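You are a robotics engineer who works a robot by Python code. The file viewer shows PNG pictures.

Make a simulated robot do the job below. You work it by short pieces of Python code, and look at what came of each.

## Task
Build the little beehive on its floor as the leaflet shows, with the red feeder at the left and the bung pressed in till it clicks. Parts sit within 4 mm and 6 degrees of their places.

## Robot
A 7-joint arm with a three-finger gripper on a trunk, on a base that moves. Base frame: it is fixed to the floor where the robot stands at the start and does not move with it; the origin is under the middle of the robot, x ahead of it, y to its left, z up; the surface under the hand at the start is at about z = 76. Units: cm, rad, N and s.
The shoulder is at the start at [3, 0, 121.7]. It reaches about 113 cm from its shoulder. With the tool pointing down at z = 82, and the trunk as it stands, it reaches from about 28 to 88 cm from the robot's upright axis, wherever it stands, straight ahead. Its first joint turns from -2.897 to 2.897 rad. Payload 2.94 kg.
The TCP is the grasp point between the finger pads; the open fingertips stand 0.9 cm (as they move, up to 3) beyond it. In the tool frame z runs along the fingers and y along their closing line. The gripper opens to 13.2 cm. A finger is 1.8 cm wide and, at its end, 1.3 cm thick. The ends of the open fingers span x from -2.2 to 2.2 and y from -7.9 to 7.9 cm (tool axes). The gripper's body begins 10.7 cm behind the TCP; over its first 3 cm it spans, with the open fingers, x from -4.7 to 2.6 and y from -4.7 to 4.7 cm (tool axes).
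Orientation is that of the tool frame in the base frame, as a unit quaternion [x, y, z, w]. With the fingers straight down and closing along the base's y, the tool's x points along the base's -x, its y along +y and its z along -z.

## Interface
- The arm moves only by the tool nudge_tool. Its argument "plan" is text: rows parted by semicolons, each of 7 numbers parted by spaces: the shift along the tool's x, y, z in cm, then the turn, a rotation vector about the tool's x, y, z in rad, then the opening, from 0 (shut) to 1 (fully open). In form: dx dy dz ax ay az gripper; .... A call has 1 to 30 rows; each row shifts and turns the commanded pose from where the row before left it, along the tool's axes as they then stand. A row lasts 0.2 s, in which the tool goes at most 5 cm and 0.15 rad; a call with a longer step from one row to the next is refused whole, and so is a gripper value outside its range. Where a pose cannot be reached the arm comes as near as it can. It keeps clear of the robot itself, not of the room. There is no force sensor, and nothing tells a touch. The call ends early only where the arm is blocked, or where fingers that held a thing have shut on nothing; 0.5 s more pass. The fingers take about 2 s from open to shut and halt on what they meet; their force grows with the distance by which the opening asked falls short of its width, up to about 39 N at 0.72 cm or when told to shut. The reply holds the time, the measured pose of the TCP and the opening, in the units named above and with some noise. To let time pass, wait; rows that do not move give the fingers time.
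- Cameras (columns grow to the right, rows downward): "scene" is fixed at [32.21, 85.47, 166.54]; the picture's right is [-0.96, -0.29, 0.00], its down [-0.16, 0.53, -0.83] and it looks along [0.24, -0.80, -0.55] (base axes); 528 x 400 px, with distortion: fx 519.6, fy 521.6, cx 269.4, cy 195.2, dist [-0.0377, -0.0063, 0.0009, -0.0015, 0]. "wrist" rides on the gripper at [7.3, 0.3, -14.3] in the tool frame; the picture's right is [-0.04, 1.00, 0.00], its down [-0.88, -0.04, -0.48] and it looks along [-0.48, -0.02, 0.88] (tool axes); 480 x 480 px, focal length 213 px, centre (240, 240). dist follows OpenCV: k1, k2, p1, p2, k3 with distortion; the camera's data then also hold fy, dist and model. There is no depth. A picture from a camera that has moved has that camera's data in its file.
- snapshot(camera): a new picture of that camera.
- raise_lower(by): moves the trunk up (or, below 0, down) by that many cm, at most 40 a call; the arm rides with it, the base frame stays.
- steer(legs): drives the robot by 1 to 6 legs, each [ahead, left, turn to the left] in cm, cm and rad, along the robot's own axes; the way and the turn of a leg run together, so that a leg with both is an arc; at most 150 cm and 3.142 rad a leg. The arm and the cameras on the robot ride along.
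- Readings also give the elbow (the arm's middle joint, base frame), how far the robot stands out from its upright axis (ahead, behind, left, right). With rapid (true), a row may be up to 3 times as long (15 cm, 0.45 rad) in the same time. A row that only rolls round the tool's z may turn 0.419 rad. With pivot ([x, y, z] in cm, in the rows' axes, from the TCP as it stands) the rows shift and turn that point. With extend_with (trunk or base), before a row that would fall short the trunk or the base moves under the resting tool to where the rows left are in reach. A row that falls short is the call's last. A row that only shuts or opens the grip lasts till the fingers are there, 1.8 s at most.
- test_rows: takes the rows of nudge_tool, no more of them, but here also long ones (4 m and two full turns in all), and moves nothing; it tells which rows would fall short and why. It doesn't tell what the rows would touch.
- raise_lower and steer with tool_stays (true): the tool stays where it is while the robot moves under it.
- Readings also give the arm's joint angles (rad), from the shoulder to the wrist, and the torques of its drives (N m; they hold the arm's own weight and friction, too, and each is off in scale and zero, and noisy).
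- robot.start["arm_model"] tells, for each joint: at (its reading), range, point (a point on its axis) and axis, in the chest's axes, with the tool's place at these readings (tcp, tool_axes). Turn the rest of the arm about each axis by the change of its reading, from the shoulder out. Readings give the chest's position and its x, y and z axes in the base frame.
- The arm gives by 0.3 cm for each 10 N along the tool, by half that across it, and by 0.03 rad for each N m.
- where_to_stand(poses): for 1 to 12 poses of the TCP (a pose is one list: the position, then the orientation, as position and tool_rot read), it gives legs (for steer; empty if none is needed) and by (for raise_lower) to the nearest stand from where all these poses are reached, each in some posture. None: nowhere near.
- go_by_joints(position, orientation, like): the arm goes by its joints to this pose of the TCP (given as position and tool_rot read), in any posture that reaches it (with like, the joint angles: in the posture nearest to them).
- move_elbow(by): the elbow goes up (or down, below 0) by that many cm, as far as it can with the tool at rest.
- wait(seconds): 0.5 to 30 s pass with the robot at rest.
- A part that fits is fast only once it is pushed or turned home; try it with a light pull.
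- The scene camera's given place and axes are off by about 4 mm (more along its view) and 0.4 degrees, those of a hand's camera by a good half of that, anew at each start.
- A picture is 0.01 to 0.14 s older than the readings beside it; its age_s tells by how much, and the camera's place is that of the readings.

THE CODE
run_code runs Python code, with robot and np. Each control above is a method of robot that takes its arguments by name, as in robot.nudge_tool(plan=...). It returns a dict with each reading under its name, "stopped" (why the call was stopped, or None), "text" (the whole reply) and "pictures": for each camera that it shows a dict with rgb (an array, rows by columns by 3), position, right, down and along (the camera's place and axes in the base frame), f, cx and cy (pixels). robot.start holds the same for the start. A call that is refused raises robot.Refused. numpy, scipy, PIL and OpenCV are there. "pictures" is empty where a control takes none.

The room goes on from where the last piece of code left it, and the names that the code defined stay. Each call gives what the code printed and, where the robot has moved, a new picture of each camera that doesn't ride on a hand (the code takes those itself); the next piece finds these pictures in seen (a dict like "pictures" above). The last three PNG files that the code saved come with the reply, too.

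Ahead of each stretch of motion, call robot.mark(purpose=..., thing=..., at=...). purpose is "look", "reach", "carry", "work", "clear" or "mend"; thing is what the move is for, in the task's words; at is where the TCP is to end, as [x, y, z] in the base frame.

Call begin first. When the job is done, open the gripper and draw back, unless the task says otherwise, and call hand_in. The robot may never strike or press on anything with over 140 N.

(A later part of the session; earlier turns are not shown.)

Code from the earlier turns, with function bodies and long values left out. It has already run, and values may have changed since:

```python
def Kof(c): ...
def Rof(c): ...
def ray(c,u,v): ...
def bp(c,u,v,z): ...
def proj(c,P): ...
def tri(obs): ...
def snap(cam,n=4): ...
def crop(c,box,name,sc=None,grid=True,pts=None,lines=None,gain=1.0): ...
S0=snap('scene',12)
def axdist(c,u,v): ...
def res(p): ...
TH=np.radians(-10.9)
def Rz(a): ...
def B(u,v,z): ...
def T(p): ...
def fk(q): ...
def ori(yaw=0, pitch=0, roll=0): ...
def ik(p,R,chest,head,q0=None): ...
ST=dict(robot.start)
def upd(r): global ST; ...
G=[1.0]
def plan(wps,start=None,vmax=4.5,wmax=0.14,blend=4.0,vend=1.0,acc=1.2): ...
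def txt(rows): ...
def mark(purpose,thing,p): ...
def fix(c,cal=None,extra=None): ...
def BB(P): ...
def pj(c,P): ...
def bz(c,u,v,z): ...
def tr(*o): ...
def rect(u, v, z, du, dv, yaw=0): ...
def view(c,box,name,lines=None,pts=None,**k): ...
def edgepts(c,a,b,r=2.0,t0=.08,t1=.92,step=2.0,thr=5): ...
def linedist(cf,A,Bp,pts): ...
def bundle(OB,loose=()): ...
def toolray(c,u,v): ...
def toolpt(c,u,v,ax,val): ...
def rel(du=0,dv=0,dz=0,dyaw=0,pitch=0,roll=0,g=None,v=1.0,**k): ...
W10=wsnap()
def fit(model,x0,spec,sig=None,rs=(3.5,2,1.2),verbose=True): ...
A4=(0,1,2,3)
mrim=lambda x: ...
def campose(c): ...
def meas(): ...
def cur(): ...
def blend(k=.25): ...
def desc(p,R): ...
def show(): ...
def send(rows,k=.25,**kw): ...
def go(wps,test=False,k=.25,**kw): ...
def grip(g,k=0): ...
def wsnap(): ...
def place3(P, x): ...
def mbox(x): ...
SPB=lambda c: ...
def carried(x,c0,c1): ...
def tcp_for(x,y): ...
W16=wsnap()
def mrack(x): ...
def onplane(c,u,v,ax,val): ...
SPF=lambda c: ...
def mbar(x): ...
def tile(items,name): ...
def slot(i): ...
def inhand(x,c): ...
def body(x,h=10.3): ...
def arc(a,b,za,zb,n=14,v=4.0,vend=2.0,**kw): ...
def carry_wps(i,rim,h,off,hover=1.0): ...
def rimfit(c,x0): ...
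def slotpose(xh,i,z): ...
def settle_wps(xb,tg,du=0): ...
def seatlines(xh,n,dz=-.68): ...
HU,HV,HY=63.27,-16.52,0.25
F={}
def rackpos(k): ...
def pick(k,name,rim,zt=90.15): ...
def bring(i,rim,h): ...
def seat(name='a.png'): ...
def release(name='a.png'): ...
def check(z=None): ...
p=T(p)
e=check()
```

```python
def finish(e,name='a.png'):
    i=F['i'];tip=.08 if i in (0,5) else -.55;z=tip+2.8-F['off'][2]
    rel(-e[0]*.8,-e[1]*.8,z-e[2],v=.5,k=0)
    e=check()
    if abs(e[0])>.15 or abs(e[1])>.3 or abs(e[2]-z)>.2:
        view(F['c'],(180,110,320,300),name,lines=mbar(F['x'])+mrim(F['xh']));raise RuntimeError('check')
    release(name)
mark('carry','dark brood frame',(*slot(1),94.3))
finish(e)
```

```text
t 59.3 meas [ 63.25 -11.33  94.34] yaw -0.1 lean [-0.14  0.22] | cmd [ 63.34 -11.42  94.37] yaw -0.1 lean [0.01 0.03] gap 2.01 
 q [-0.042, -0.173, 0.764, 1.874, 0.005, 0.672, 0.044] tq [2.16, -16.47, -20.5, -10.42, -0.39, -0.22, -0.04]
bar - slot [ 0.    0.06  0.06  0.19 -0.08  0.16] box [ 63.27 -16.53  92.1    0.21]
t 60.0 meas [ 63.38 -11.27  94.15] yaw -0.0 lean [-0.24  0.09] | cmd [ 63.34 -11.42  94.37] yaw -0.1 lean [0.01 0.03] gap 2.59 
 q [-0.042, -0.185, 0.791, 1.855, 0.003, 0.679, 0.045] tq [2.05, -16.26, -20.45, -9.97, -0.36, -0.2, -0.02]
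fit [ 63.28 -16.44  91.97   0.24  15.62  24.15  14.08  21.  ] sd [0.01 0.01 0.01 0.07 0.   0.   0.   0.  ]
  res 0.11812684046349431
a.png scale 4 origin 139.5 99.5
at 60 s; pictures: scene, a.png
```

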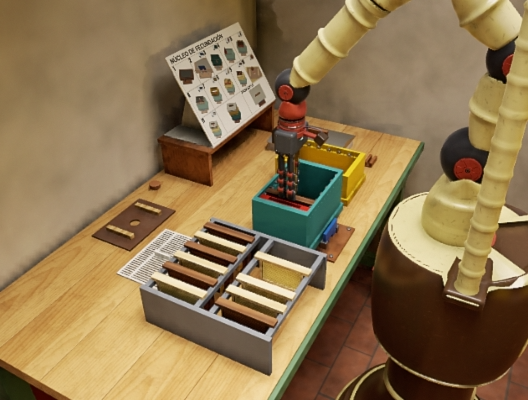

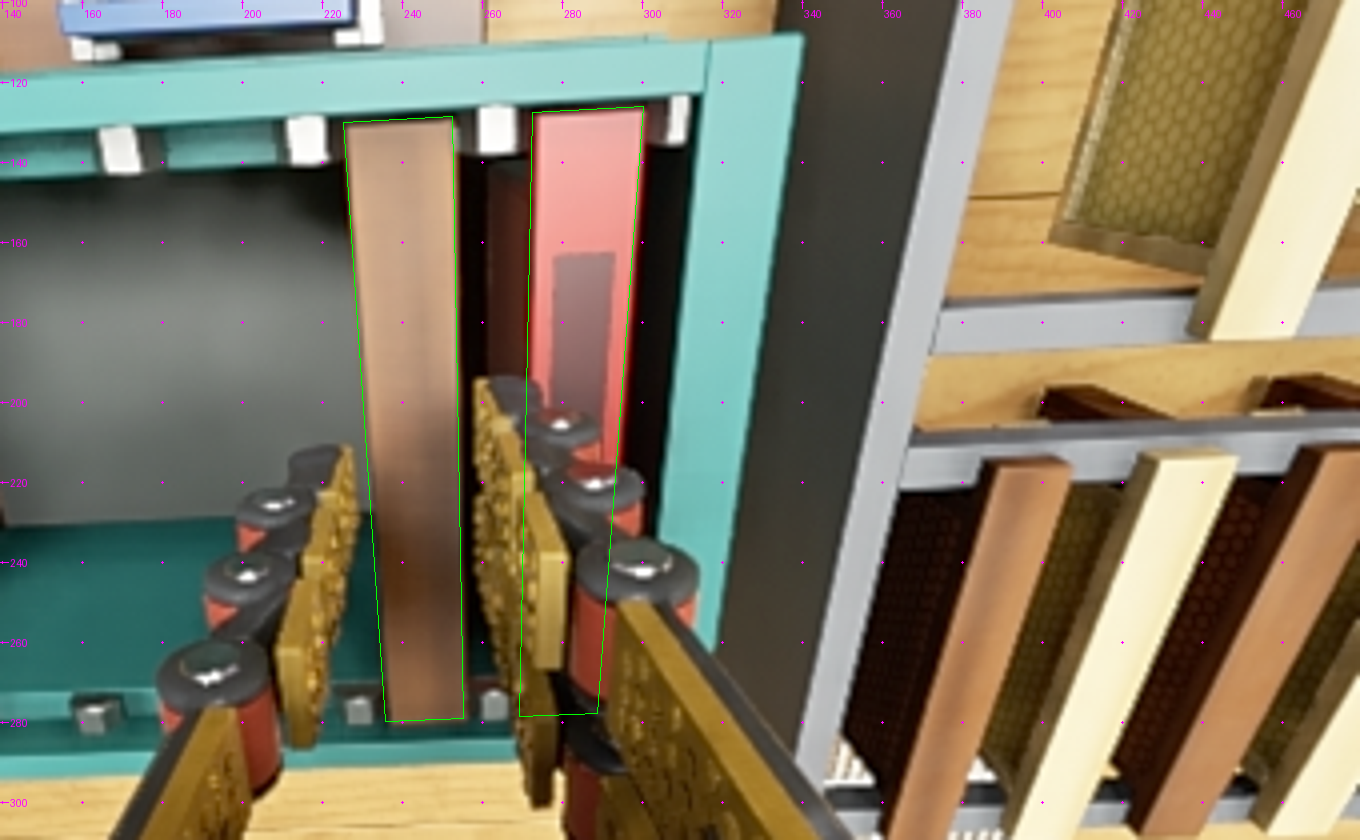

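```python
def bring(i,rim,h):
    mark('carry',F['name'],(*slot(i),rim+2.5))
    go(carry_wps(i,rim,h,F['off'],hover=.7),k=0.2,vend=.5)
    F['i']=i;F['xh']=np.array([HU,HV,rim,HY,15.62,24.15,14.08,21]);return check()
def seat(e,name='a.png'):
    for n in range(2):
        if abs(e[0])<.07+.03*n and abs(e[1])<.25 and abs(e[3]-.2)<.9: break
        rel(-e[0]*.7,-e[1]*.8,min(0,1.05-e[2]),dyaw=-(e[3]-.2)*.8 if abs(e[3]-.2)>.5 else 0,v=.5,k=0);e=check()
    finish(e,name)
pick(6,'dark brood frame',92)
view(F['c'],(180,110,320,300),'b.png',lines=mbar(F['x']),sc=4)
e=bring(2,92,10.5)
seat(e)
```

```text
t 63.0 meas [72.02  4.98 90.09] yaw -0.0 lean [-0.23 -0.02] | cmd [72.05  5.02 90.13] yaw -0.0 lean [-0.06 -0.01] gap 2.92 
 q [-0.347, 0.138, 0.744, 1.553, 0.003, 0.705, 0.353] tq [1.84, -24.63, -22.68, -10.45, -0.32, -0.21, -0.01]
t 64.1 meas [72.02  5.   90.13] yaw -0.1 lean [0. 0.] | cmd [72.05  5.02 90.13] yaw -0.0 lean [-0.06 -0.01] gap 2.0 
 q [-0.347, 0.136, 0.744, 1.555, 0.002, 0.702, 0.353] tq [2.36, -24.91, -23.12, -10.48, -0.37, -0.16, -0.09]
fit [72.14  5.12 87.96 -0.08 -0.    0.    1.95] sd [0.02 0.01 0.06 0.13 0.01 0.01 0.02]
  res 0.2308446936071684
in hand [-0.15  0.06  2.17]
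b.png scale 4 origin 179.5 109.5
t 68.2 meas [ 63.16 -14.86  95.71] yaw 0.6 lean [0.22 0.14] | cmd [ 63.12 -14.85  95.68] yaw 0.3 lean [0.04 0.03] gap 2.0 
 q [0.04, -0.202, 0.757, 1.881, 0.003, 0.698, -0.045] tq [2.37, -15.94, -20.64, -10.54, -0.35, -0.05, -0.02]
bar - slot [-0.04  0.07  1.48  0.18 -0.19  0.09] box [ 63.31 -16.56  92.03   0.33]
t 69.0 meas [ 63.26 -14.86  94.86] yaw 0.5 lean [1.03 0.1 ] | cmd [ 63.15 -14.91  94.28] yaw 0.3 lean [0.04 0.03] gap 2.0 
 q [0.042, -0.192, 0.77, 1.88, 0.005, 0.667, -0.049] tq [2.47, -8.56, -13.97, -7.18, -0.34, -0.51, -0.08]
bar - slot [ 0.1  -0.01  0.67  0.14 -0.92  0.05] box [ 63.28 -16.49  92.03   0.3 ]
a.png scale 5 origin 179.5 109.5
Traceback (most recent call last):
  File "code47", line 14, in <module>
    seat(e)
    ~~~~^^^
  File "code47", line 10, in seat
    finish(e,name)
    ~~~~~~^^^^^^^^
  File "code46", line 7, in finish
    view(F['c'],(180,110,320,300),name,lines=mbar(F['x'])+mrim(F['xh']));raise RuntimeError('check')
                                                                         ^^^^^^^^^^^^^^^^^^^^^^^^^^^
RuntimeError: check
at 69 s; pictures: scene, b.png, a.png
```

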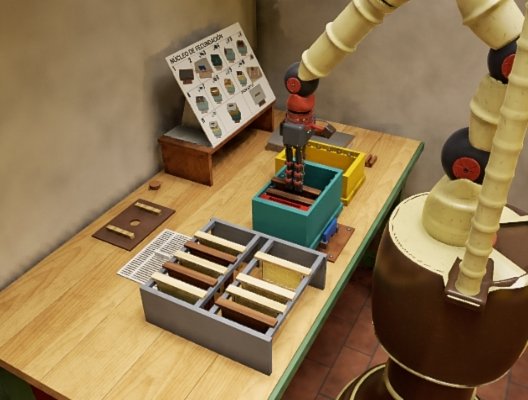

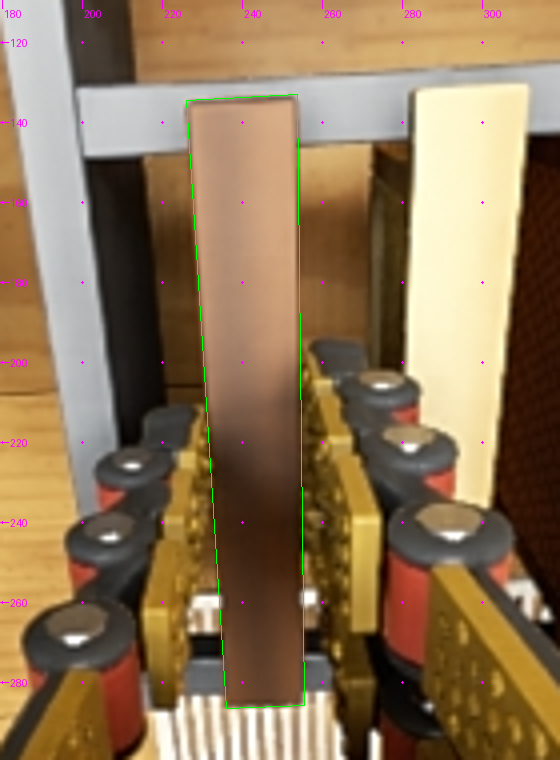

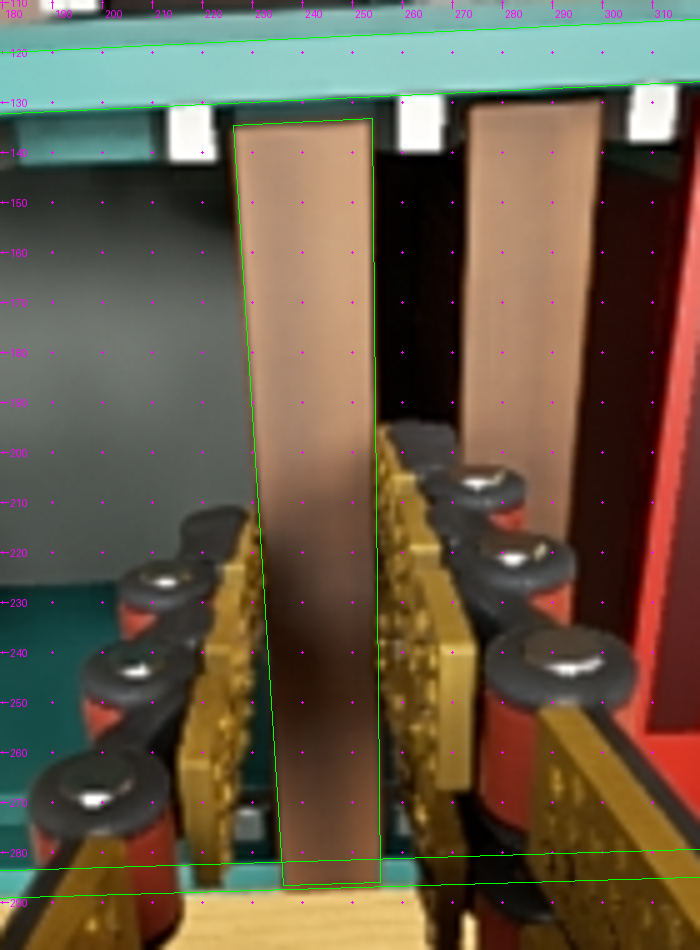

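```python
EU=-.06
def bring(i,rim,h):
    mark('carry',F['name'],(*slot(i),rim+2.5))
    go(carry_wps(i,rim,h,F['off']+[EU,0,0],hover=.35),k=0.2,vend=.4)
    F['i']=i;F['xh']=np.array([HU,HV,rim,HY,15.62,24.15,14.08,21]);return check()
def lower(du,dv,dz):
    R=cur()[1];st=[.2,.25];left=-dz-.45
    if left<.1: st=[-dz/2]*2
    else: n=int(np.ceil(left/.4));st+=[left/n]*n
    send([[*(R.T@B(du*(j==0),dv*(j==0),-s_)),0,0,0,G[0]] for j,s_ in enumerate(st)],k=0);show()
def finish(e,name='a.png'):
    i=F['i'];tip=.08 if i in (0,5) else -.55;z=tip+2.8-F['off'][2]
    lower(-(e[0]-EU)*.8,-e[1]*.8,z-e[2])
    e=check()
    if abs(e[0]-EU)>.13 or abs(e[1])>.3 or abs(e[2]-z)>.2:
        view(F['c'],(180,110,320,300),name,lines=mbar(F['x'])+mrim(F['xh']));raise RuntimeError('check')
    release(name)
def seat(e,name='a.png'):
    for n in range(2):
        if abs(e[0]-EU)<.07+.02*n and abs(e[1])<.25 and abs(e[3]-.2)<.9 and e[2]<1.3: break
        rel(-(e[0]-EU)*.9,-e[1]*.8,min(0,1.0-e[2]),dyaw=-(e[3]-.2)*.8 if abs(e[3]-.2)>.5 else 0,v=.5,k=0);e=check()
    finish(e,name)
mark('mend','dark brood frame',(*slot(2),94.3))
p=T(cur()[0])
go([dict(p=p+[0,0,.7],v=.6,b=.1),dict(p=p+[-.08,0,.9],v=.6)],k=0)
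e=check()
mark('carry','dark brood frame',(*slot(2),94.3))
seat(e)
```

```text
t 70.0 meas [ 63.04 -14.94  95.12] yaw 0.6 lean [0.23 0.02] | cmd [ 63.07 -14.91  95.18] yaw 0.3 lean [0.04 0.03] gap 2.0 
 q [0.042, -0.197, 0.764, 1.883, 0.003, 0.684, -0.047] tq [1.96, -15.35, -20.68, -10.64, -0.37, -0.04, -0.05]
bar - slot [-0.14 -0.01  0.91  0.17 -0.22 -0.02] box [ 63.34 -16.54  92.02   0.33]
t 70.5 meas [ 63.14 -14.95  95.13] yaw 0.6 lean [0.22 0.14] | cmd [ 63.14 -14.9   95.18] yaw 0.3 lean [0.04 0.03] gap 2.0 
 q [0.044, -0.195, 0.763, 1.881, 0.003, 0.688, -0.049] tq [2.61, -14.97, -20.51, -10.81, -0.31, -0.05, -0.05]
bar - slot [-0.05 -0.08  0.95  0.18 -0.1   0.08] box [ 63.33 -16.5   92.01   0.29]
t 71.8 meas [ 63.02 -14.97  94.28] yaw 0.5 lean [0.22 0.14] | cmd [ 63.13 -14.84  94.3 ] yaw 0.3 lean [0.04 0.03] gap 2.0 
 q [0.042, -0.185, 0.775, 1.881, 0.003, 0.665, -0.047] tq [1.65, -16.32, -20.86, -10.13, -0.41, -0.06, -0.02]
bar - slot [-0.13 -0.03  0.01  0.13 -0.14  0.06] box [ 63.26 -16.54  92.02   0.28]
t 72.5 meas [ 63.03 -14.92  94.27] yaw 0.6 lean [0.11 0.01] | cmd [ 63.13 -14.84  94.3 ] yaw 0.3 lean [0.04 0.03] gap 2.61 
 q [0.04, -0.185, 0.775, 1.88, 0.002, 0.665, -0.044] tq [2.35, -15.57, -20.26, -10.2, -0.28, -0.11, -0.06]
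fit [ 63.27 -16.57  92.1    0.36  15.62  24.15  14.08  21.  ] sd [0.01 0.01 0.01 0.07 0.   0.   0.   0.  ]
  res 0.12731723473503914
a.png scale 4 origin 139.5 99.5
at 73 s; pictures: scene, a.png
```

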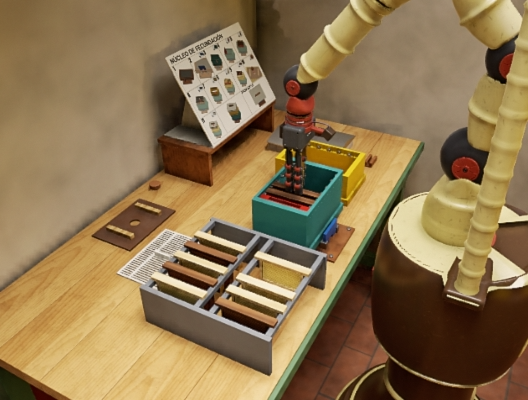

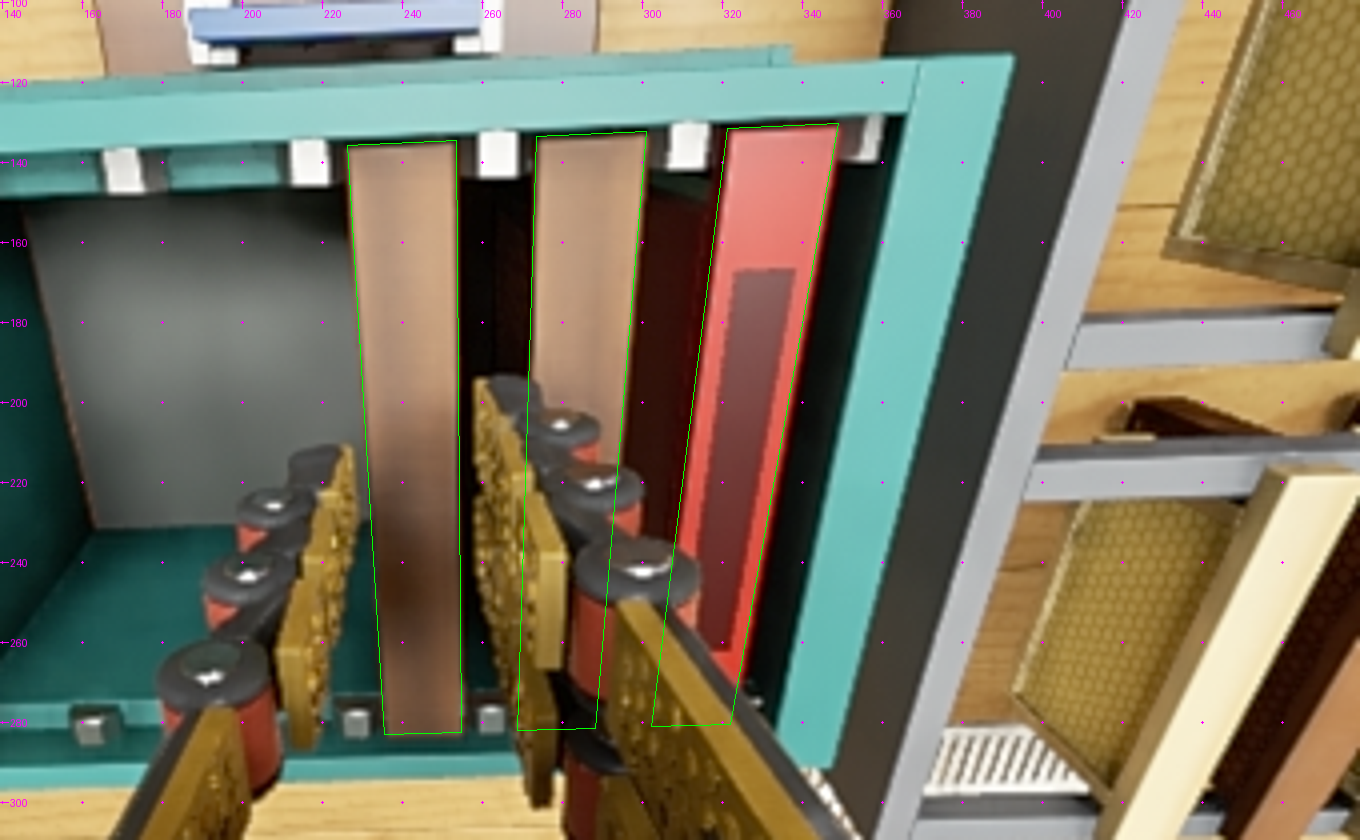

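```python
EU=-.05
pick(8,'dark brood frame',92)
view(F['c'],(180,110,320,300),'b.png',lines=mbar(F['x']),sc=3)
e=bring(3,92,10.5)
seat(e)
```

```text
t 75.6 meas [72.03 13.44 90.19] yaw -0.0 lean [-0.1  -0.13] | cmd [72.05 13.43 90.16] yaw -0.0 lean [-0.03 -0.03] gap 2.87 
 q [-0.487, 0.223, 0.689, 1.484, 0.0, 0.74, 0.494] tq [2.5, -27.25, -23.24, -10.66, -0.25, -0.21, -0.07]
t 76.7 meas [72.08 13.4  90.17] yaw -0.0 lean [-0.1  -0.13] | cmd [72.05 13.43 90.16] yaw -0.0 lean [-0.03 -0.03] gap 2.03 
 q [-0.487, 0.225, 0.689, 1.482, -0.002, 0.742, 0.494] tq [2.28, -26.83, -23.6, -10.97, -0.34, -0.19, -0.05]
fit [72.16 13.46 87.93 -0.15 -0.    0.    1.94] sd [0.02 0.01 0.06 0.12 0.01 0.01 0.02]
  res 0.23466018357825544
in hand [-0.12  0.07  2.27]
b.png scale 3 origin 179.5 109.5
t 81.5 meas [ 63.09 -18.39  95.38] yaw -0.0 lean [-0.1  -0.13] | cmd [ 63.11 -18.33  95.41] yaw 0.2 lean [-0.02 -0.02] gap 2.03 
 q [0.124, -0.176, 0.74, 1.885, -0.002, 0.689, -0.117] tq [2.25, -15.46, -20.5, -10.84, -0.27, -0.06, -0.06]
bar - slot [-0.1  -0.05  0.99 -0.41  0.    0.01] box [ 63.3  -16.55  92.11   0.26]
t 82.5 meas [ 63.19 -18.42  94.34] yaw -0.0 lean [-0.22 -0.14] | cmd [ 63.15 -18.29  94.4 ] yaw 0.2 lean [-0.02 -0.02] gap 2.03 
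 q [0.124, -0.162, 0.752, 1.883, -0.002, 0.667, -0.117] tq [2.17, -16.83, -20.38, -10.05, -0.32, -0.17, -0.05]
bar - slot [-0.08 -0.02 -0.04 -0.41  0.1   0.01] box [ 63.33 -16.56  92.07   0.26]
t 83.5 meas [ 63.2  -18.42  94.33] yaw -0.0 lean [0.22 0.14] | cmd [ 63.15 -18.29  94.4 ] yaw 0.2 lean [-0.02 -0.02] gap 2.63 
 q [0.126, -0.168, 0.754, 1.887, 0.005, 0.66, -0.126] tq [2.04, -15.69, -20.2, -10.1, -0.33, -0.09, -0.05]
fit [ 63.34 -16.52  92.1    0.29  15.62  24.15  14.08  21.  ] sd [0.01 0.01 0.01 0.07 0.   0.   0.   0.  ]
  res 0.10326097908029566
a.png scale 4 origin 139.5 99.5
at 84 s; pictures: scene, b.png, a.png
```

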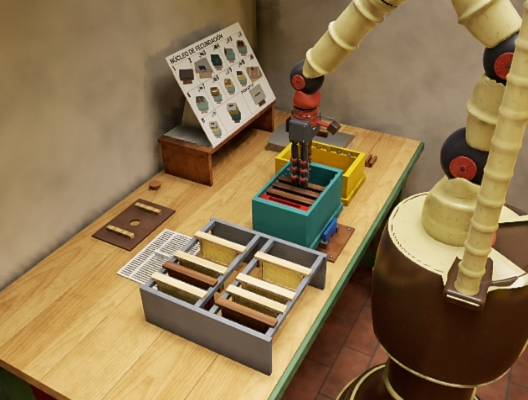

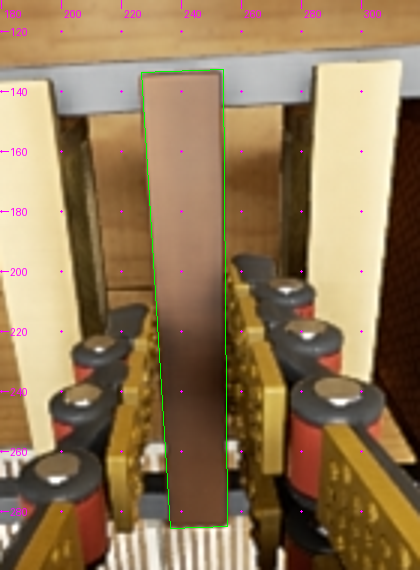

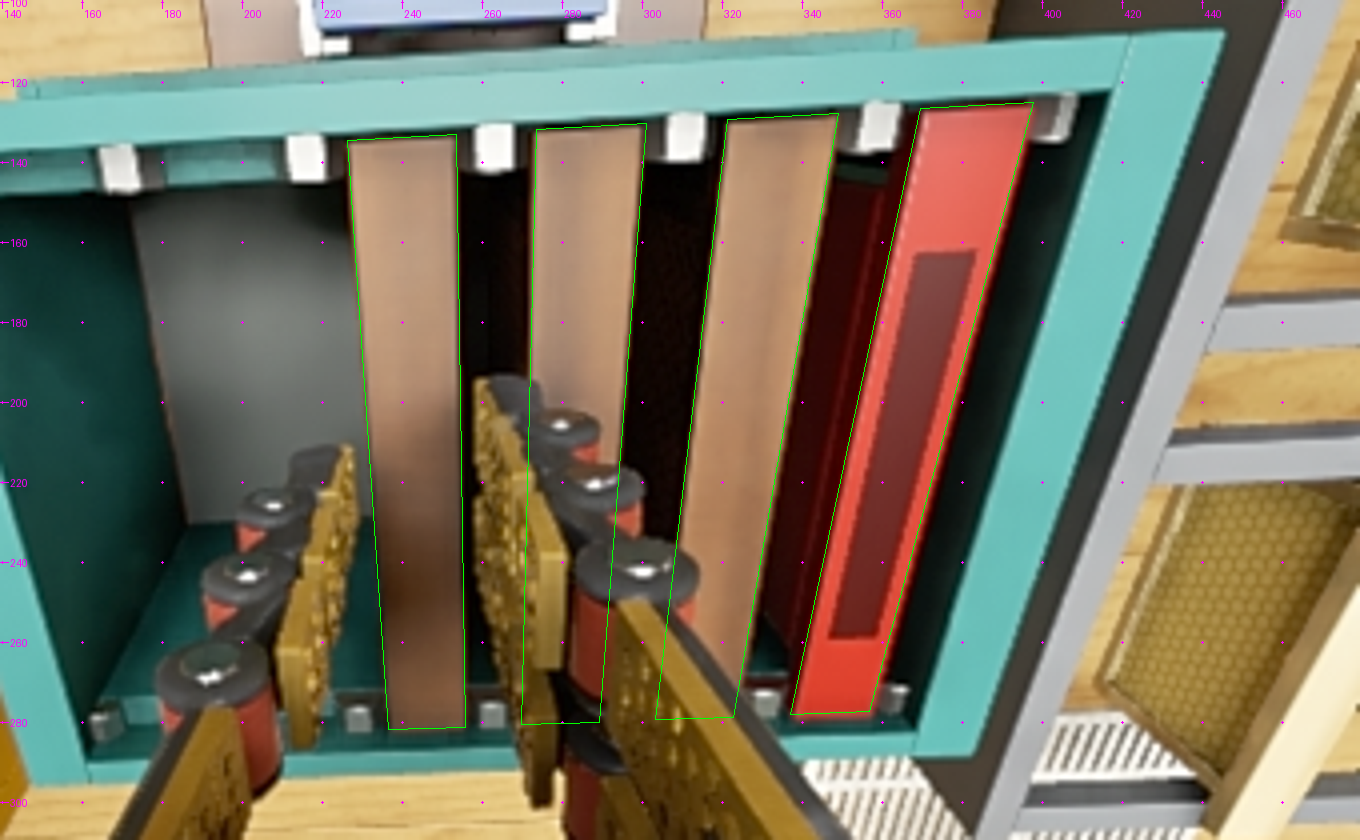

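```python
HU=63.3
def rackpos(k): return (55.17 if k<6 else 72.14),13.46+4.19*(k%6-2)
pick(10,'dark brood frame',92,zt=90.12)
view(F['c'],(180,110,320,300),'b.png',lines=mbar(F['x']),sc=3);Wf10=F['c']
e=bring(4,92,10.5)
seat(e)
```

```text
t 87.1 meas [72.14 21.95 90.23] yaw -0.0 lean [0.11 0.01] | cmd [72.14 21.87 90.15] yaw -0.0 lean [0.03 0.  ] gap 2.92 
 q [-0.609, 0.34, 0.623, 1.379, -0.002, 0.791, 0.618] tq [2.64, -30.28, -24.08, -11.08, -0.36, -0.18, -0.1]
t 88.3 meas [72.1  21.93 90.27] yaw -0.0 lean [0.11 0.01] | cmd [72.14 21.87 90.15] yaw -0.0 lean [0.03 0.  ] gap 1.99 
 q [-0.609, 0.34, 0.623, 1.379, -0.003, 0.792, 0.618] tq [2.26, -30.32, -24.51, -11.46, -0.39, -0.25, -0.03]
fit [72.1  22.05 88.01 -0.29 -0.    0.    1.96] sd [0.02 0.01 0.06 0.12 0.01 0.01 0.02]
  res 0.17756662511544097
in hand [-0.03  0.08  2.17]
b.png scale 3 origin 179.5 109.5
t 93.8 meas [ 63.01 -21.82  95.35] yaw 0.1 lean [ 0.13 -0.1 ] | cmd [ 63.2  -21.78  95.33] yaw 0.2 lean [ 0.02 -0.02] gap 1.99 
 q [0.209, -0.206, 0.801, 1.834, 0.003, 0.707, -0.204] tq [2.52, -14.41, -21.96, -10.38, -0.26, -0.24, -0.06]
bar - slot [-0.3  -0.05  1.01 -0.61  0.07  0.04] box [ 63.21 -16.46  92.13   0.38]
t 94.2 meas [ 63.33 -21.79  95.16] yaw 0.8 lean [-0.11 -0.01] | cmd [ 63.42 -21.74  95.31] yaw 0.9 lean [ 0.02 -0.02] gap 1.99 
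 q [0.206, -0.195, 0.799, 1.826, 0.0, 0.71, -0.216] tq [2.62, -16.89, -22.03, -11.82, -0.19, -0.72, -0.07]
bar - slot [ 0.01 -0.01  0.97  0.27  0.29  0.  ] box [ 63.28 -16.53  92.02   0.31]
t 95.2 meas [ 63.2  -21.84  94.28] yaw 0.9 lean [0.23 0.02] | cmd [ 63.37 -21.73  94.42] yaw 0.9 lean [ 0.02 -0.02] gap 1.99 
 q [0.206, -0.188, 0.812, 1.827, 0.002, 0.686, -0.218] tq [1.71, -16.29, -21.17, -10.61, -0.38, -0.15, -0.03]
bar - slot [-0.    0.02  0.09  0.32 -0.01  0.05] box [ 63.2  -16.59  92.01   0.32]
t 96.0 meas [ 63.23 -21.85  94.25] yaw 0.9 lean [0.23 0.02] | cmd [ 63.37 -21.73  94.42] yaw 0.9 lean [ 0.02 -0.02] gap 2.58 
 q [0.204, -0.187, 0.812, 1.826, 0.002, 0.688, -0.216] tq [2.23, -16.6, -20.92, -10.22, -0.34, -0.08, -0.08]
fit [ 63.21 -16.59  92.01   0.32  15.62  24.15  14.08  21.  ] sd [0.01 0.01 0.01 0.07 0.   0.   0.   0.  ]
  res 0.2038610757370351
a.png scale 4 origin 139.5 99.5
at 96 s; pictures: scene, b.png, a.png
```

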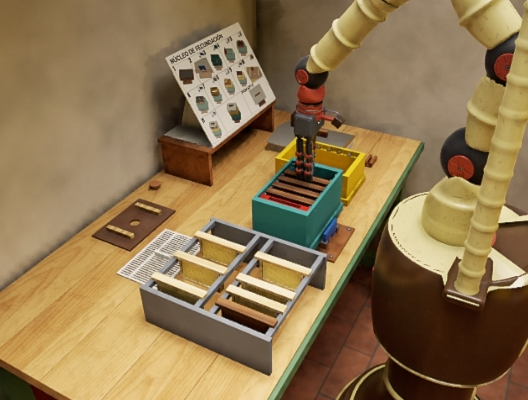

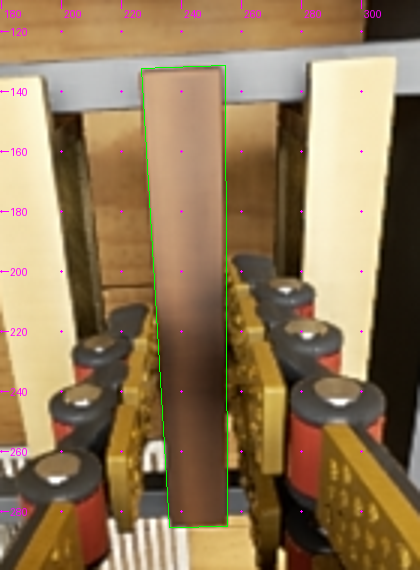

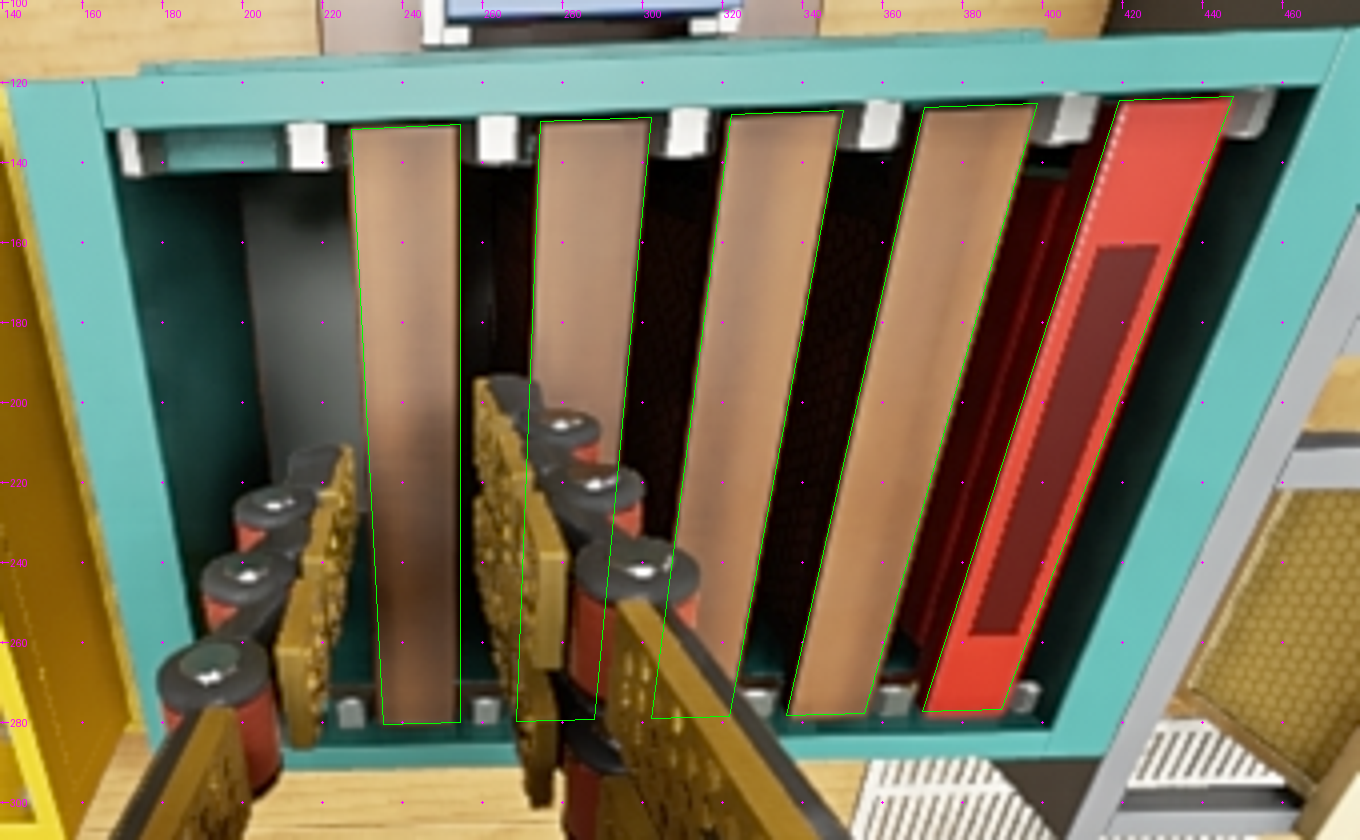

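```python
def tyaw(c):
    Rt=Rz(TH).T@c['tcp'][1];return np.degrees(np.arctan2(-Rt[0,1],Rt[1,1]))
_pick=pick
def pick(*a,**k):
    _pick(*a,**k);F['x'][3]=tyaw(F['c'])+.2
pick(5,'dark brood frame',92,zt=90.2)
view(F['c'],(180,110,320,300),'b.png',lines=mbar(F['x']),sc=3)
e=bring(5,92,10.5)
seat(e)
view(Wf10,(0,180,300,380),'c.png',sc=4)
```

```text
t 100.2 meas [55.03 25.98 90.19] yaw 0.1 lean [-0.01  0.11] | cmd [55.14 26.02 90.2 ] yaw 0.0 lean [-0.    0.03] gap 2.91 
 q [-0.866, 0.087, 0.766, 1.599, 0.003, 0.681, 0.867] tq [2.14, -23.78, -22.3, -10.17, -0.29, -0.24, -0.09]
t 101.1 meas [55.08 25.94 90.22] yaw 0.1 lean [-0.01  0.11] | cmd [55.14 26.02 90.2 ] yaw 0.0 lean [-0.    0.03] gap 2.01 
 q [-0.866, 0.089, 0.766, 1.597, 0.003, 0.682, 0.866] tq [2.34, -23.33, -22.93, -10.49, -0.37, -0.12, -0.07]
fit [55.02 26.13 88.03  0.15 -0.    0.    1.94] sd [0.02 0.01 0.06 0.13 0.01 0.01 0.02]
  res 0.38905291269756237
in hand [0.04 0.05 2.22]
b.png scale 3 origin 179.5 109.5
t 106.8 meas [ 63.46 -25.25  95.4 ] yaw 0.1 lean [-0.01  0.11] | cmd [ 63.36 -25.21  95.38] yaw 0.2 lean [-0.    0.02] gap 2.01 
 q [0.288, -0.176, 0.789, 1.808, 0.007, 0.717, -0.29] tq [2.45, -14.48, -23.34, -10.02, -0.4, -0.24, 0.0]
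bar - slot [-0.01 -0.05  1.05  0.02 -0.06  0.01] box [ 63.31 -16.54  92.1    0.31]
t 108.1 meas [ 63.36 -25.12  94.97] yaw 0.1 lean [-0.01  0.11] | cmd [ 63.32 -25.17  94.98] yaw 0.2 lean [-0.    0.02] gap 2.01 
 q [0.286, -0.187, 0.817, 1.794, 0.007, 0.716, -0.286] tq [1.83, -17.16, -21.43, -10.5, -0.38, -0.07, -0.03]
bar - slot [-0.1   0.03  0.67  0.02 -0.05 -0.01] box [ 63.36 -16.55  92.05   0.3 ]
t 108.9 meas [ 63.37 -25.15  94.94] yaw 0.1 lean [-0.13  0.1 ] | cmd [ 63.32 -25.17  94.98] yaw 0.2 lean [-0.    0.02] gap 2.6 
 q [0.286, -0.185, 0.817, 1.794, 0.005, 0.716, -0.286] tq [2.18, -16.36, -21.14, -10.64, -0.34, -0.07, -0.05]
fit [ 63.36 -16.55  92.04   0.29  15.62  24.15  14.08  21.  ] sd [0.01 0.01 0.01 0.08 0.   0.   0.   0.  ]
  res 0.11070966938557841
a.png scale 4 origin 139.5 99.5
c.png scale 4 origin -0.5 179.5
at 109 s; pictures: scene, b.png, a.png, c.png
```

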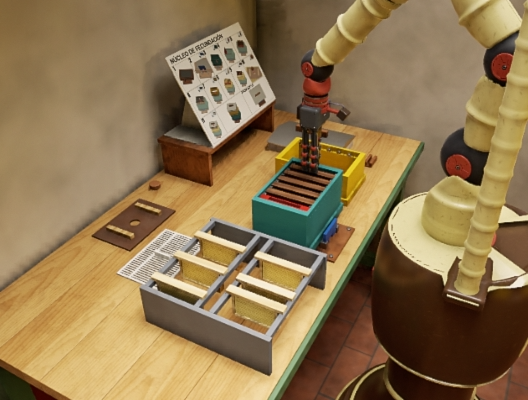

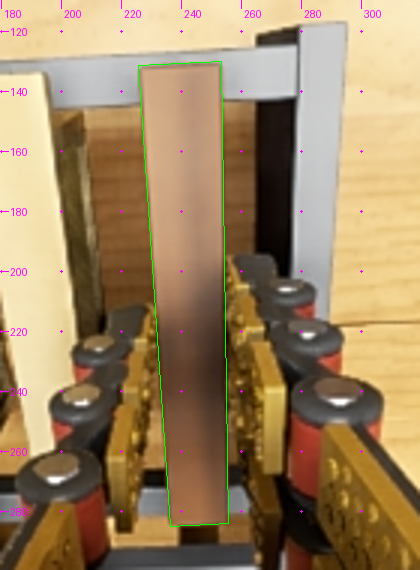

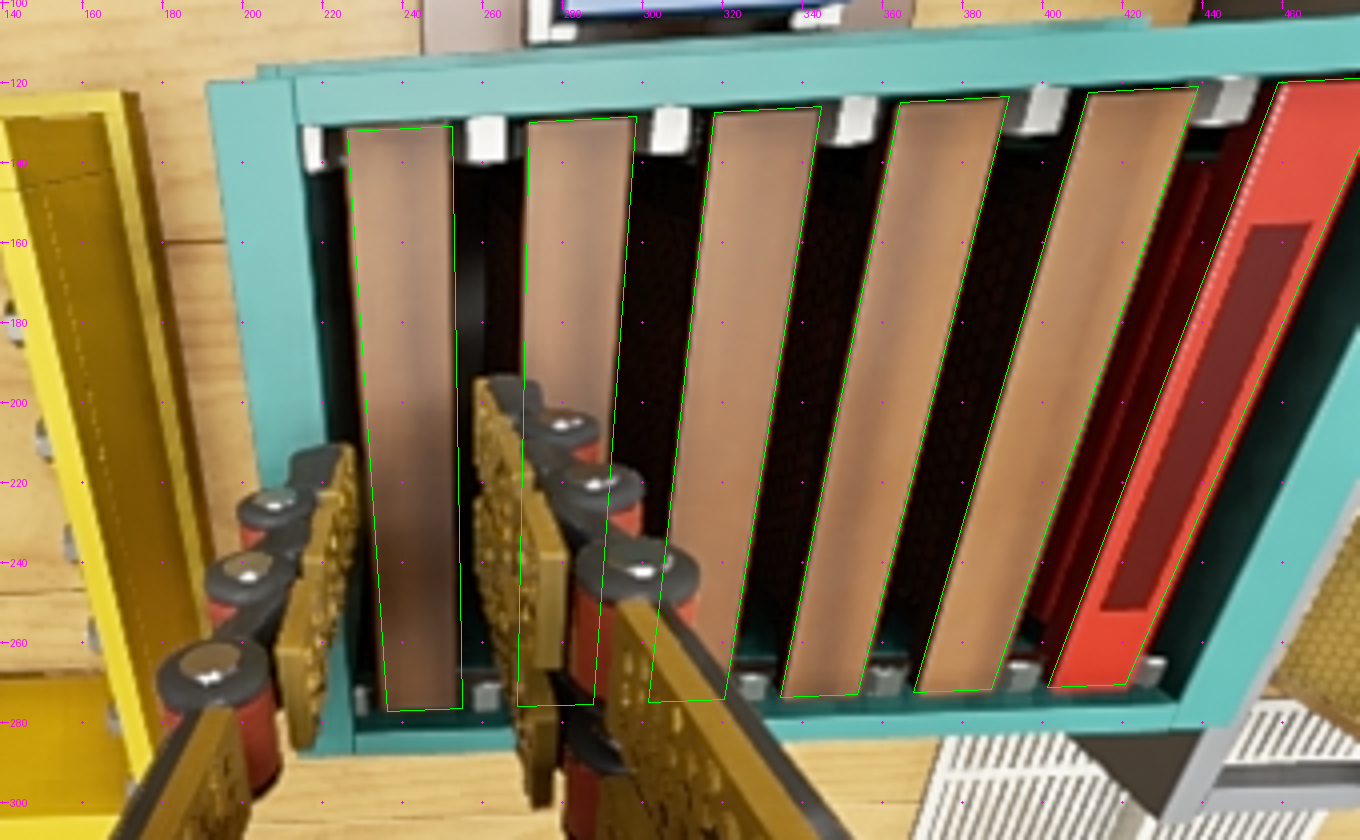

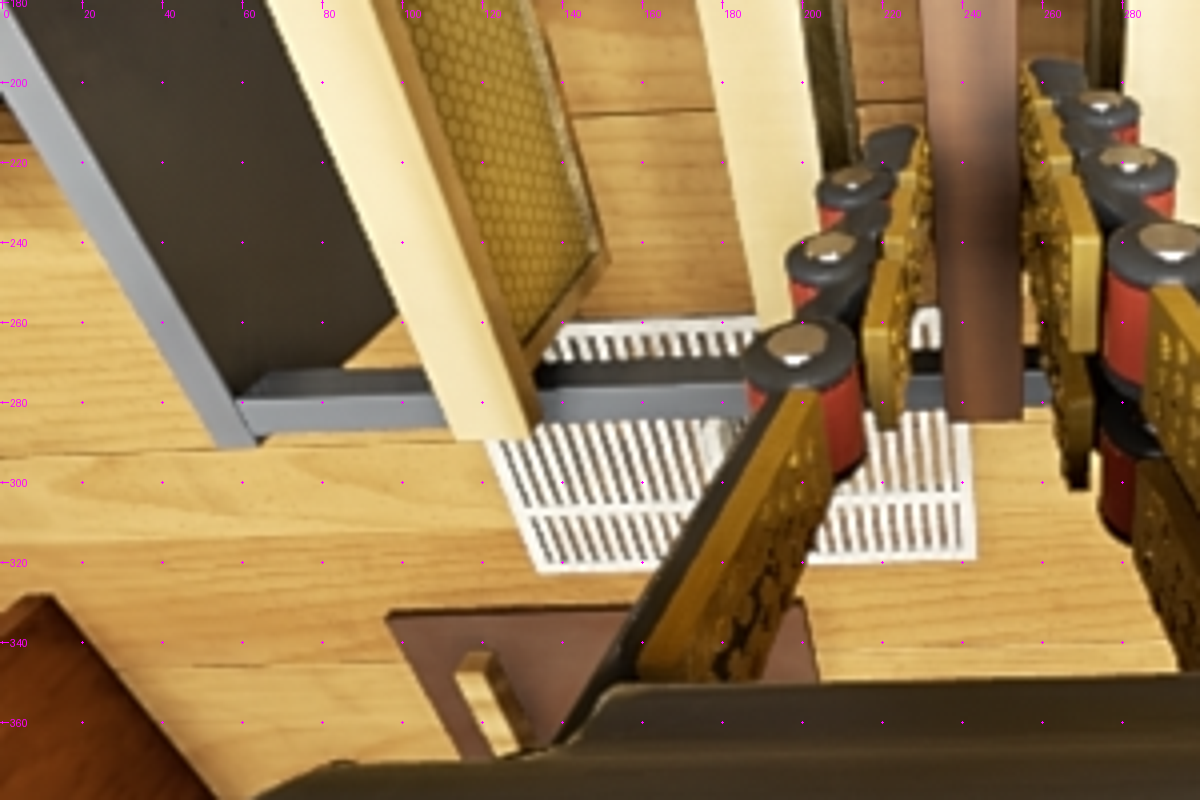

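```python
print(tr((Wf10,133.7,322.7),(S0,165.2,228.3)),tr((Wf10,243.7,319),(S0,116,272.5)),bz(Wf10,160,259.5,76.8))
print('tab',tr((Wf10,178.5,297.5),(S0,155.5,250)))
Sx=snap('scene',8)
mex=lambda x:[rect(x[0],x[1],x[2],x[4],x[5],x[3])]
xE=fit(mex,[89.5,11.6,76.8,0,13.8,20.8],[(Wf10,0,(2,)),(Wf10,0,(1,),.5,.95),(Wf10,0,(3,),.05,.45),(Wf10,0,(0,),.3,.6),(Sx,0,(2,)),(Sx,0,(1,),.5,.95),(Sx,0,(3,),.05,.45),(W16,0,(0,),.4,.75)],verbose=2,rs=(5,3,2,1.2))
tile([(Wf10,(90,240,260,340),5,dict(lines=mex(xE))),(Sx,(110,220,200,290),7,dict(lines=mex(xE)))],'a.png')
```

```text
(array([95.57,  1.38, 77.83]), array([ 0.16, -0.22, -0.02, -0.15])) (array([95.91, 21.37, 77.32]), array([ 0.07, -0.44, -0.14, -0.27])) [82.83  8.68 76.8 ]
tab (array([91.89,  9.84, 76.81]), array([-0.68,  4.53,  1.71,  2.37]))
fit [89.41 11.71 77.16  0.65 13.62 19.18] sd [0.1  0.06 0.12 0.46 0.08 0.09]
  res [(0, 2, 17, -0.5), (0, 1, 14, 0.0), (0, 3, 13, 0.0), (0, 0, 17, 0.1), (0, 2, 25, 0.2), (0, 1, 10, 0.1), (0, 3, 3, -0.4), (0, 0, 11, -0.7)]
_t.png scale 5 origin 89.5 239.5
_t.png scale 7 origin 109.5 219.5
at 109 s; pictures: a.png
```

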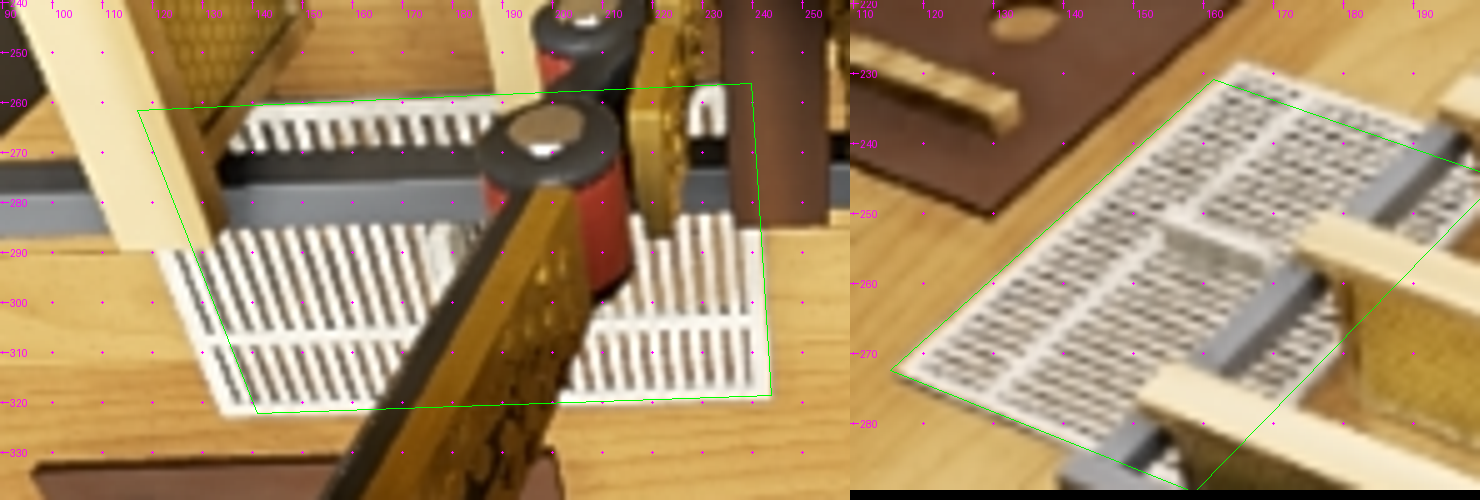

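```python
mark('reach','queen excluder',(89.6,11,80))
go(arc(T(cur()[0]),(89.6,11,85.5),103,102,R=ori(0),g=.2))
We=wsnap()
view(We,(60,90,420,360),'a.png',sc=4,lines=mex([89.6,11,76.8,0,13.7,20.7]))
```

```text
t 113.8 meas [89.78 10.95 85.59] yaw 0.1 lean [-0.01  0.11] | cmd [89.65 10.99 85.53] yaw 0.0 lean [-0.    0.03] gap 2.6 
 q [-0.339, 0.651, 0.562, 1.005, 0.005, 0.918, 0.339] tq [2.39, -36.69, -26.26, -12.2, -0.27, -0.05, -0.06]
a.png scale 4 origin 59.5 89.5
at 114 s; pictures: scene, a.png
```

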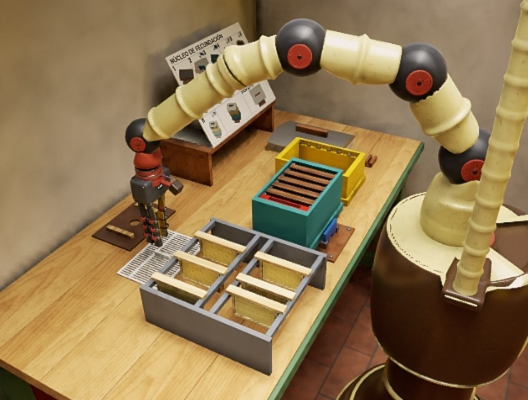

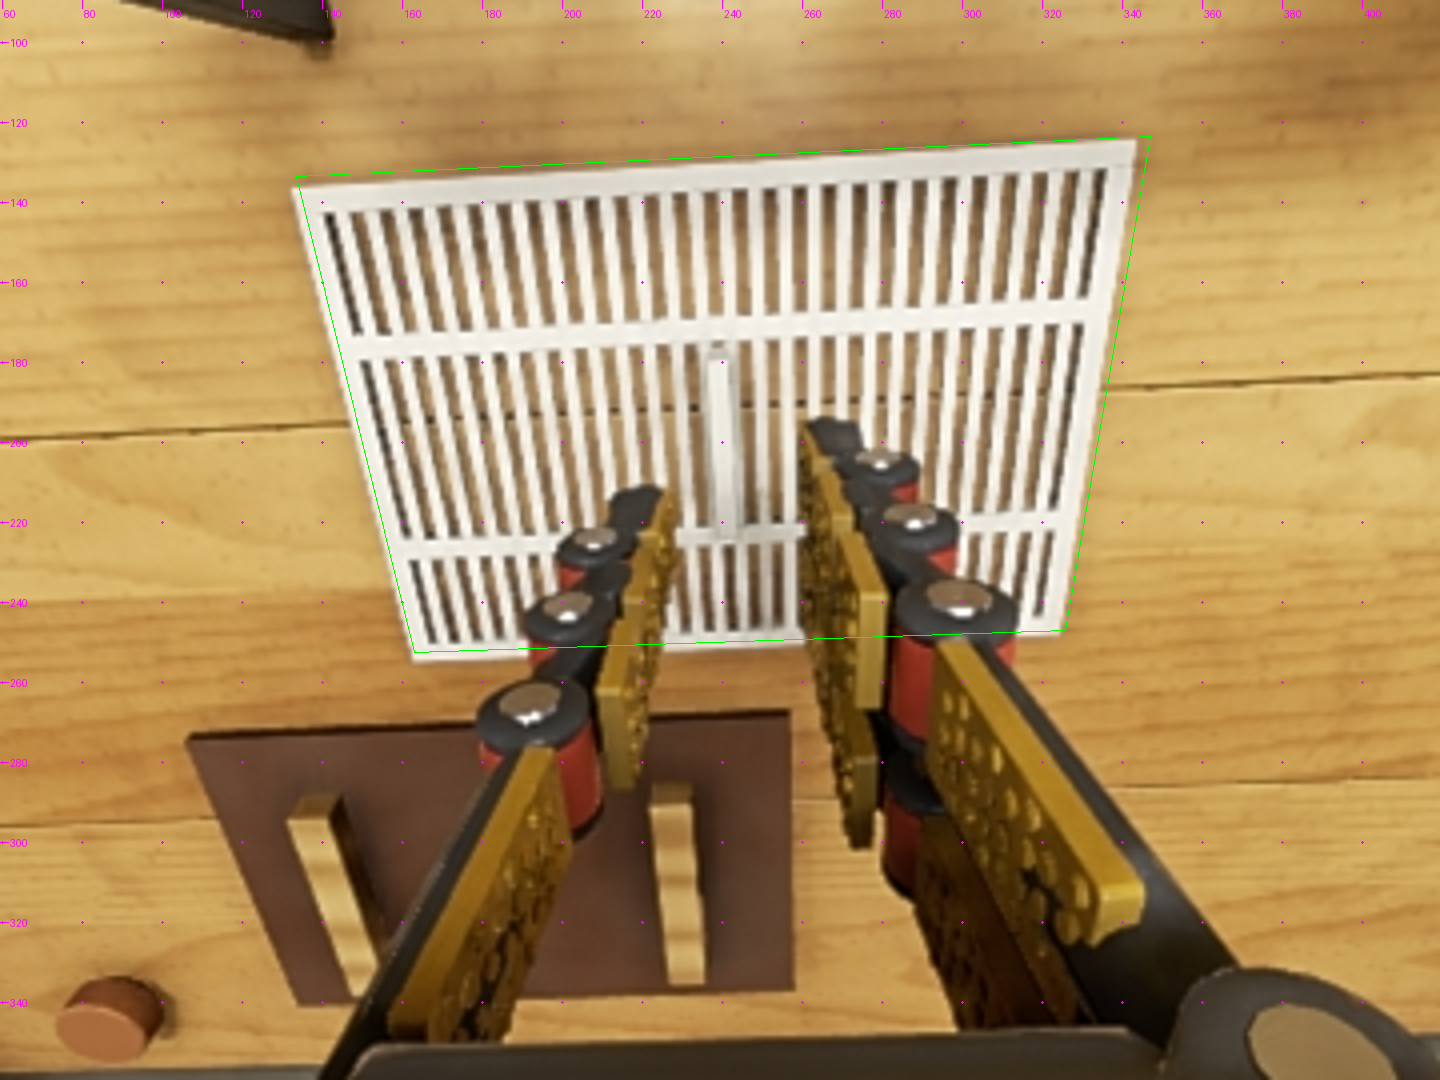

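```python
print([bz(We,*uv,76.85) for uv in [(132,136.3),(343.7,124.2),(325.5,248),(162.5,255)]])
print(tr((Wf10,133.7,322.7),(S0,165.2,228.3),(We,162.5,255)),tr((Wf10,243.7,319),(S0,116,272.5),(We,325.5,248)))
xE=fit(mex,[89.8,10.8,76.85,0.4,13.7,20.5],[(We,0,A4),(Wf10,0,(2,)),(Wf10,0,(1,),.5,.95),(Wf10,0,(3,),.05,.45),(Sx,0,(2,)),(Sx,0,(1,),.5,.95),(Sx,0,(3,),.05,.45)],verbose=2,rs=(1.5,1.5,1.2))
print('tab',onplane(Sx,155.5,250,1,xE[1]),onplane(Sx,154.3,251,1,xE[1]+.3),onplane(Sx,154.5,255.5,1,xE[1]+.3),bz(We,239,179,78.1),bz(We,241.3,224,78.1))
xC=fit(mex,[107.2,1.8,76.95,0,13.7,20.6],[(We,0,(1,2,3)),(W10,0,(2,)),(W10,0,(1,),.1,.95),(Sx,0,(2,3)),(Wf10,0,(3,),.4,.95)],verbose=2,rs=(4,3,2,1.2),sig=[3,3,3,3,.05,3])
print('cleat',tr((We,221.5,290.7),(W10,122,302)),tr((We,131,294.3),(W10,99,250.3)),tr((We,235.7,335.3),(W10,78,309.3)))
print('bung top',tr((We,85,348),(Sx,154.2,183)))
tile([(We,(60,260,270,365),5,dict(lines=mex(xC))),(W10,(20,215,150,325),5,dict(lines=mex(xC)))],'a.png')
tile([(We,(120,115,360,265),4,dict(lines=mex(xE))),(Sx,(85,175,200,290),6,dict(lines=mex(xE)+mex(xC)))],'b.png')
```

```text
[array([82.98,  0.45, 76.85]), array([82.79, 21.01, 76.85]), array([96.55, 21.31, 76.85]), array([96.75,  0.53, 76.85])]
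(array([96.49,  0.64, 77.03]), array([-0.47, -0.22, -0.7 , -0.22, -0.07, -1.06])) (array([96.27, 21.24, 77.05]), array([-0.62, -0.19, -0.69, -0.26,  0.34, -1.1 ]))
fit [89.77 10.82 76.86  0.56 13.75 20.6 ] sd [0.03 0.01 0.06 0.12 0.06 0.06]
  res [(0, 0, 25, 0.0), (0, 1, 25, -0.0), (0, 2, 19, -0.1), (0, 3, 25, -0.0), (0, 2, 19, -0.3), (0, 1, 11, -0.9), (0, 3, 13, 0.1), (0, 2, 25, 0.6), (0, 1, 10, 0.2), (0, 3, 8, -0.6)]
tab [91.42 10.82 78.53] [91.61 11.12 78.33] [91.81 11.12 76.72] [87.27 10.79 78.1 ] [92.26 10.84 78.1 ]
fit [105.65   2.26  77.42   0.36  13.7   19.25] sd [0.25 0.04 0.21 0.25 0.05 0.39]
  res [(0, 2, 22, -0.1), (0, 3, 25, -0.0), (0, 2, 25, -0.0), (0, 1, 25, 0.0), (0, 2, 23, 0.2), (0, 3, 16, -0.3), (0, 3, 12, 0.6)]
cleat (array([101.45,   7.85,  78.3 ]), array([-0.13, -1.66, -1.12,  0.59])) (array([101.64,  -4.28,  78.34]), array([ 0.02, -1.17, -0.97,  0.36])) (array([110.78,   9.29,  78.24]), array([ 0.03,  0.22,  0.17, -0.11]))
bung top (array([110.82, -13.33,  79.79]), array([-1.1 ,  0.71, -0.14,  0.45]))
_t.png scale 5 origin 59.5 259.5
_t.png scale 5 origin 19.5 214.5
_t.png scale 4 origin 119.5 114.5
_t.png scale 6 origin 84.5 174.5
at 114 s; pictures: a.png, b.png
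```

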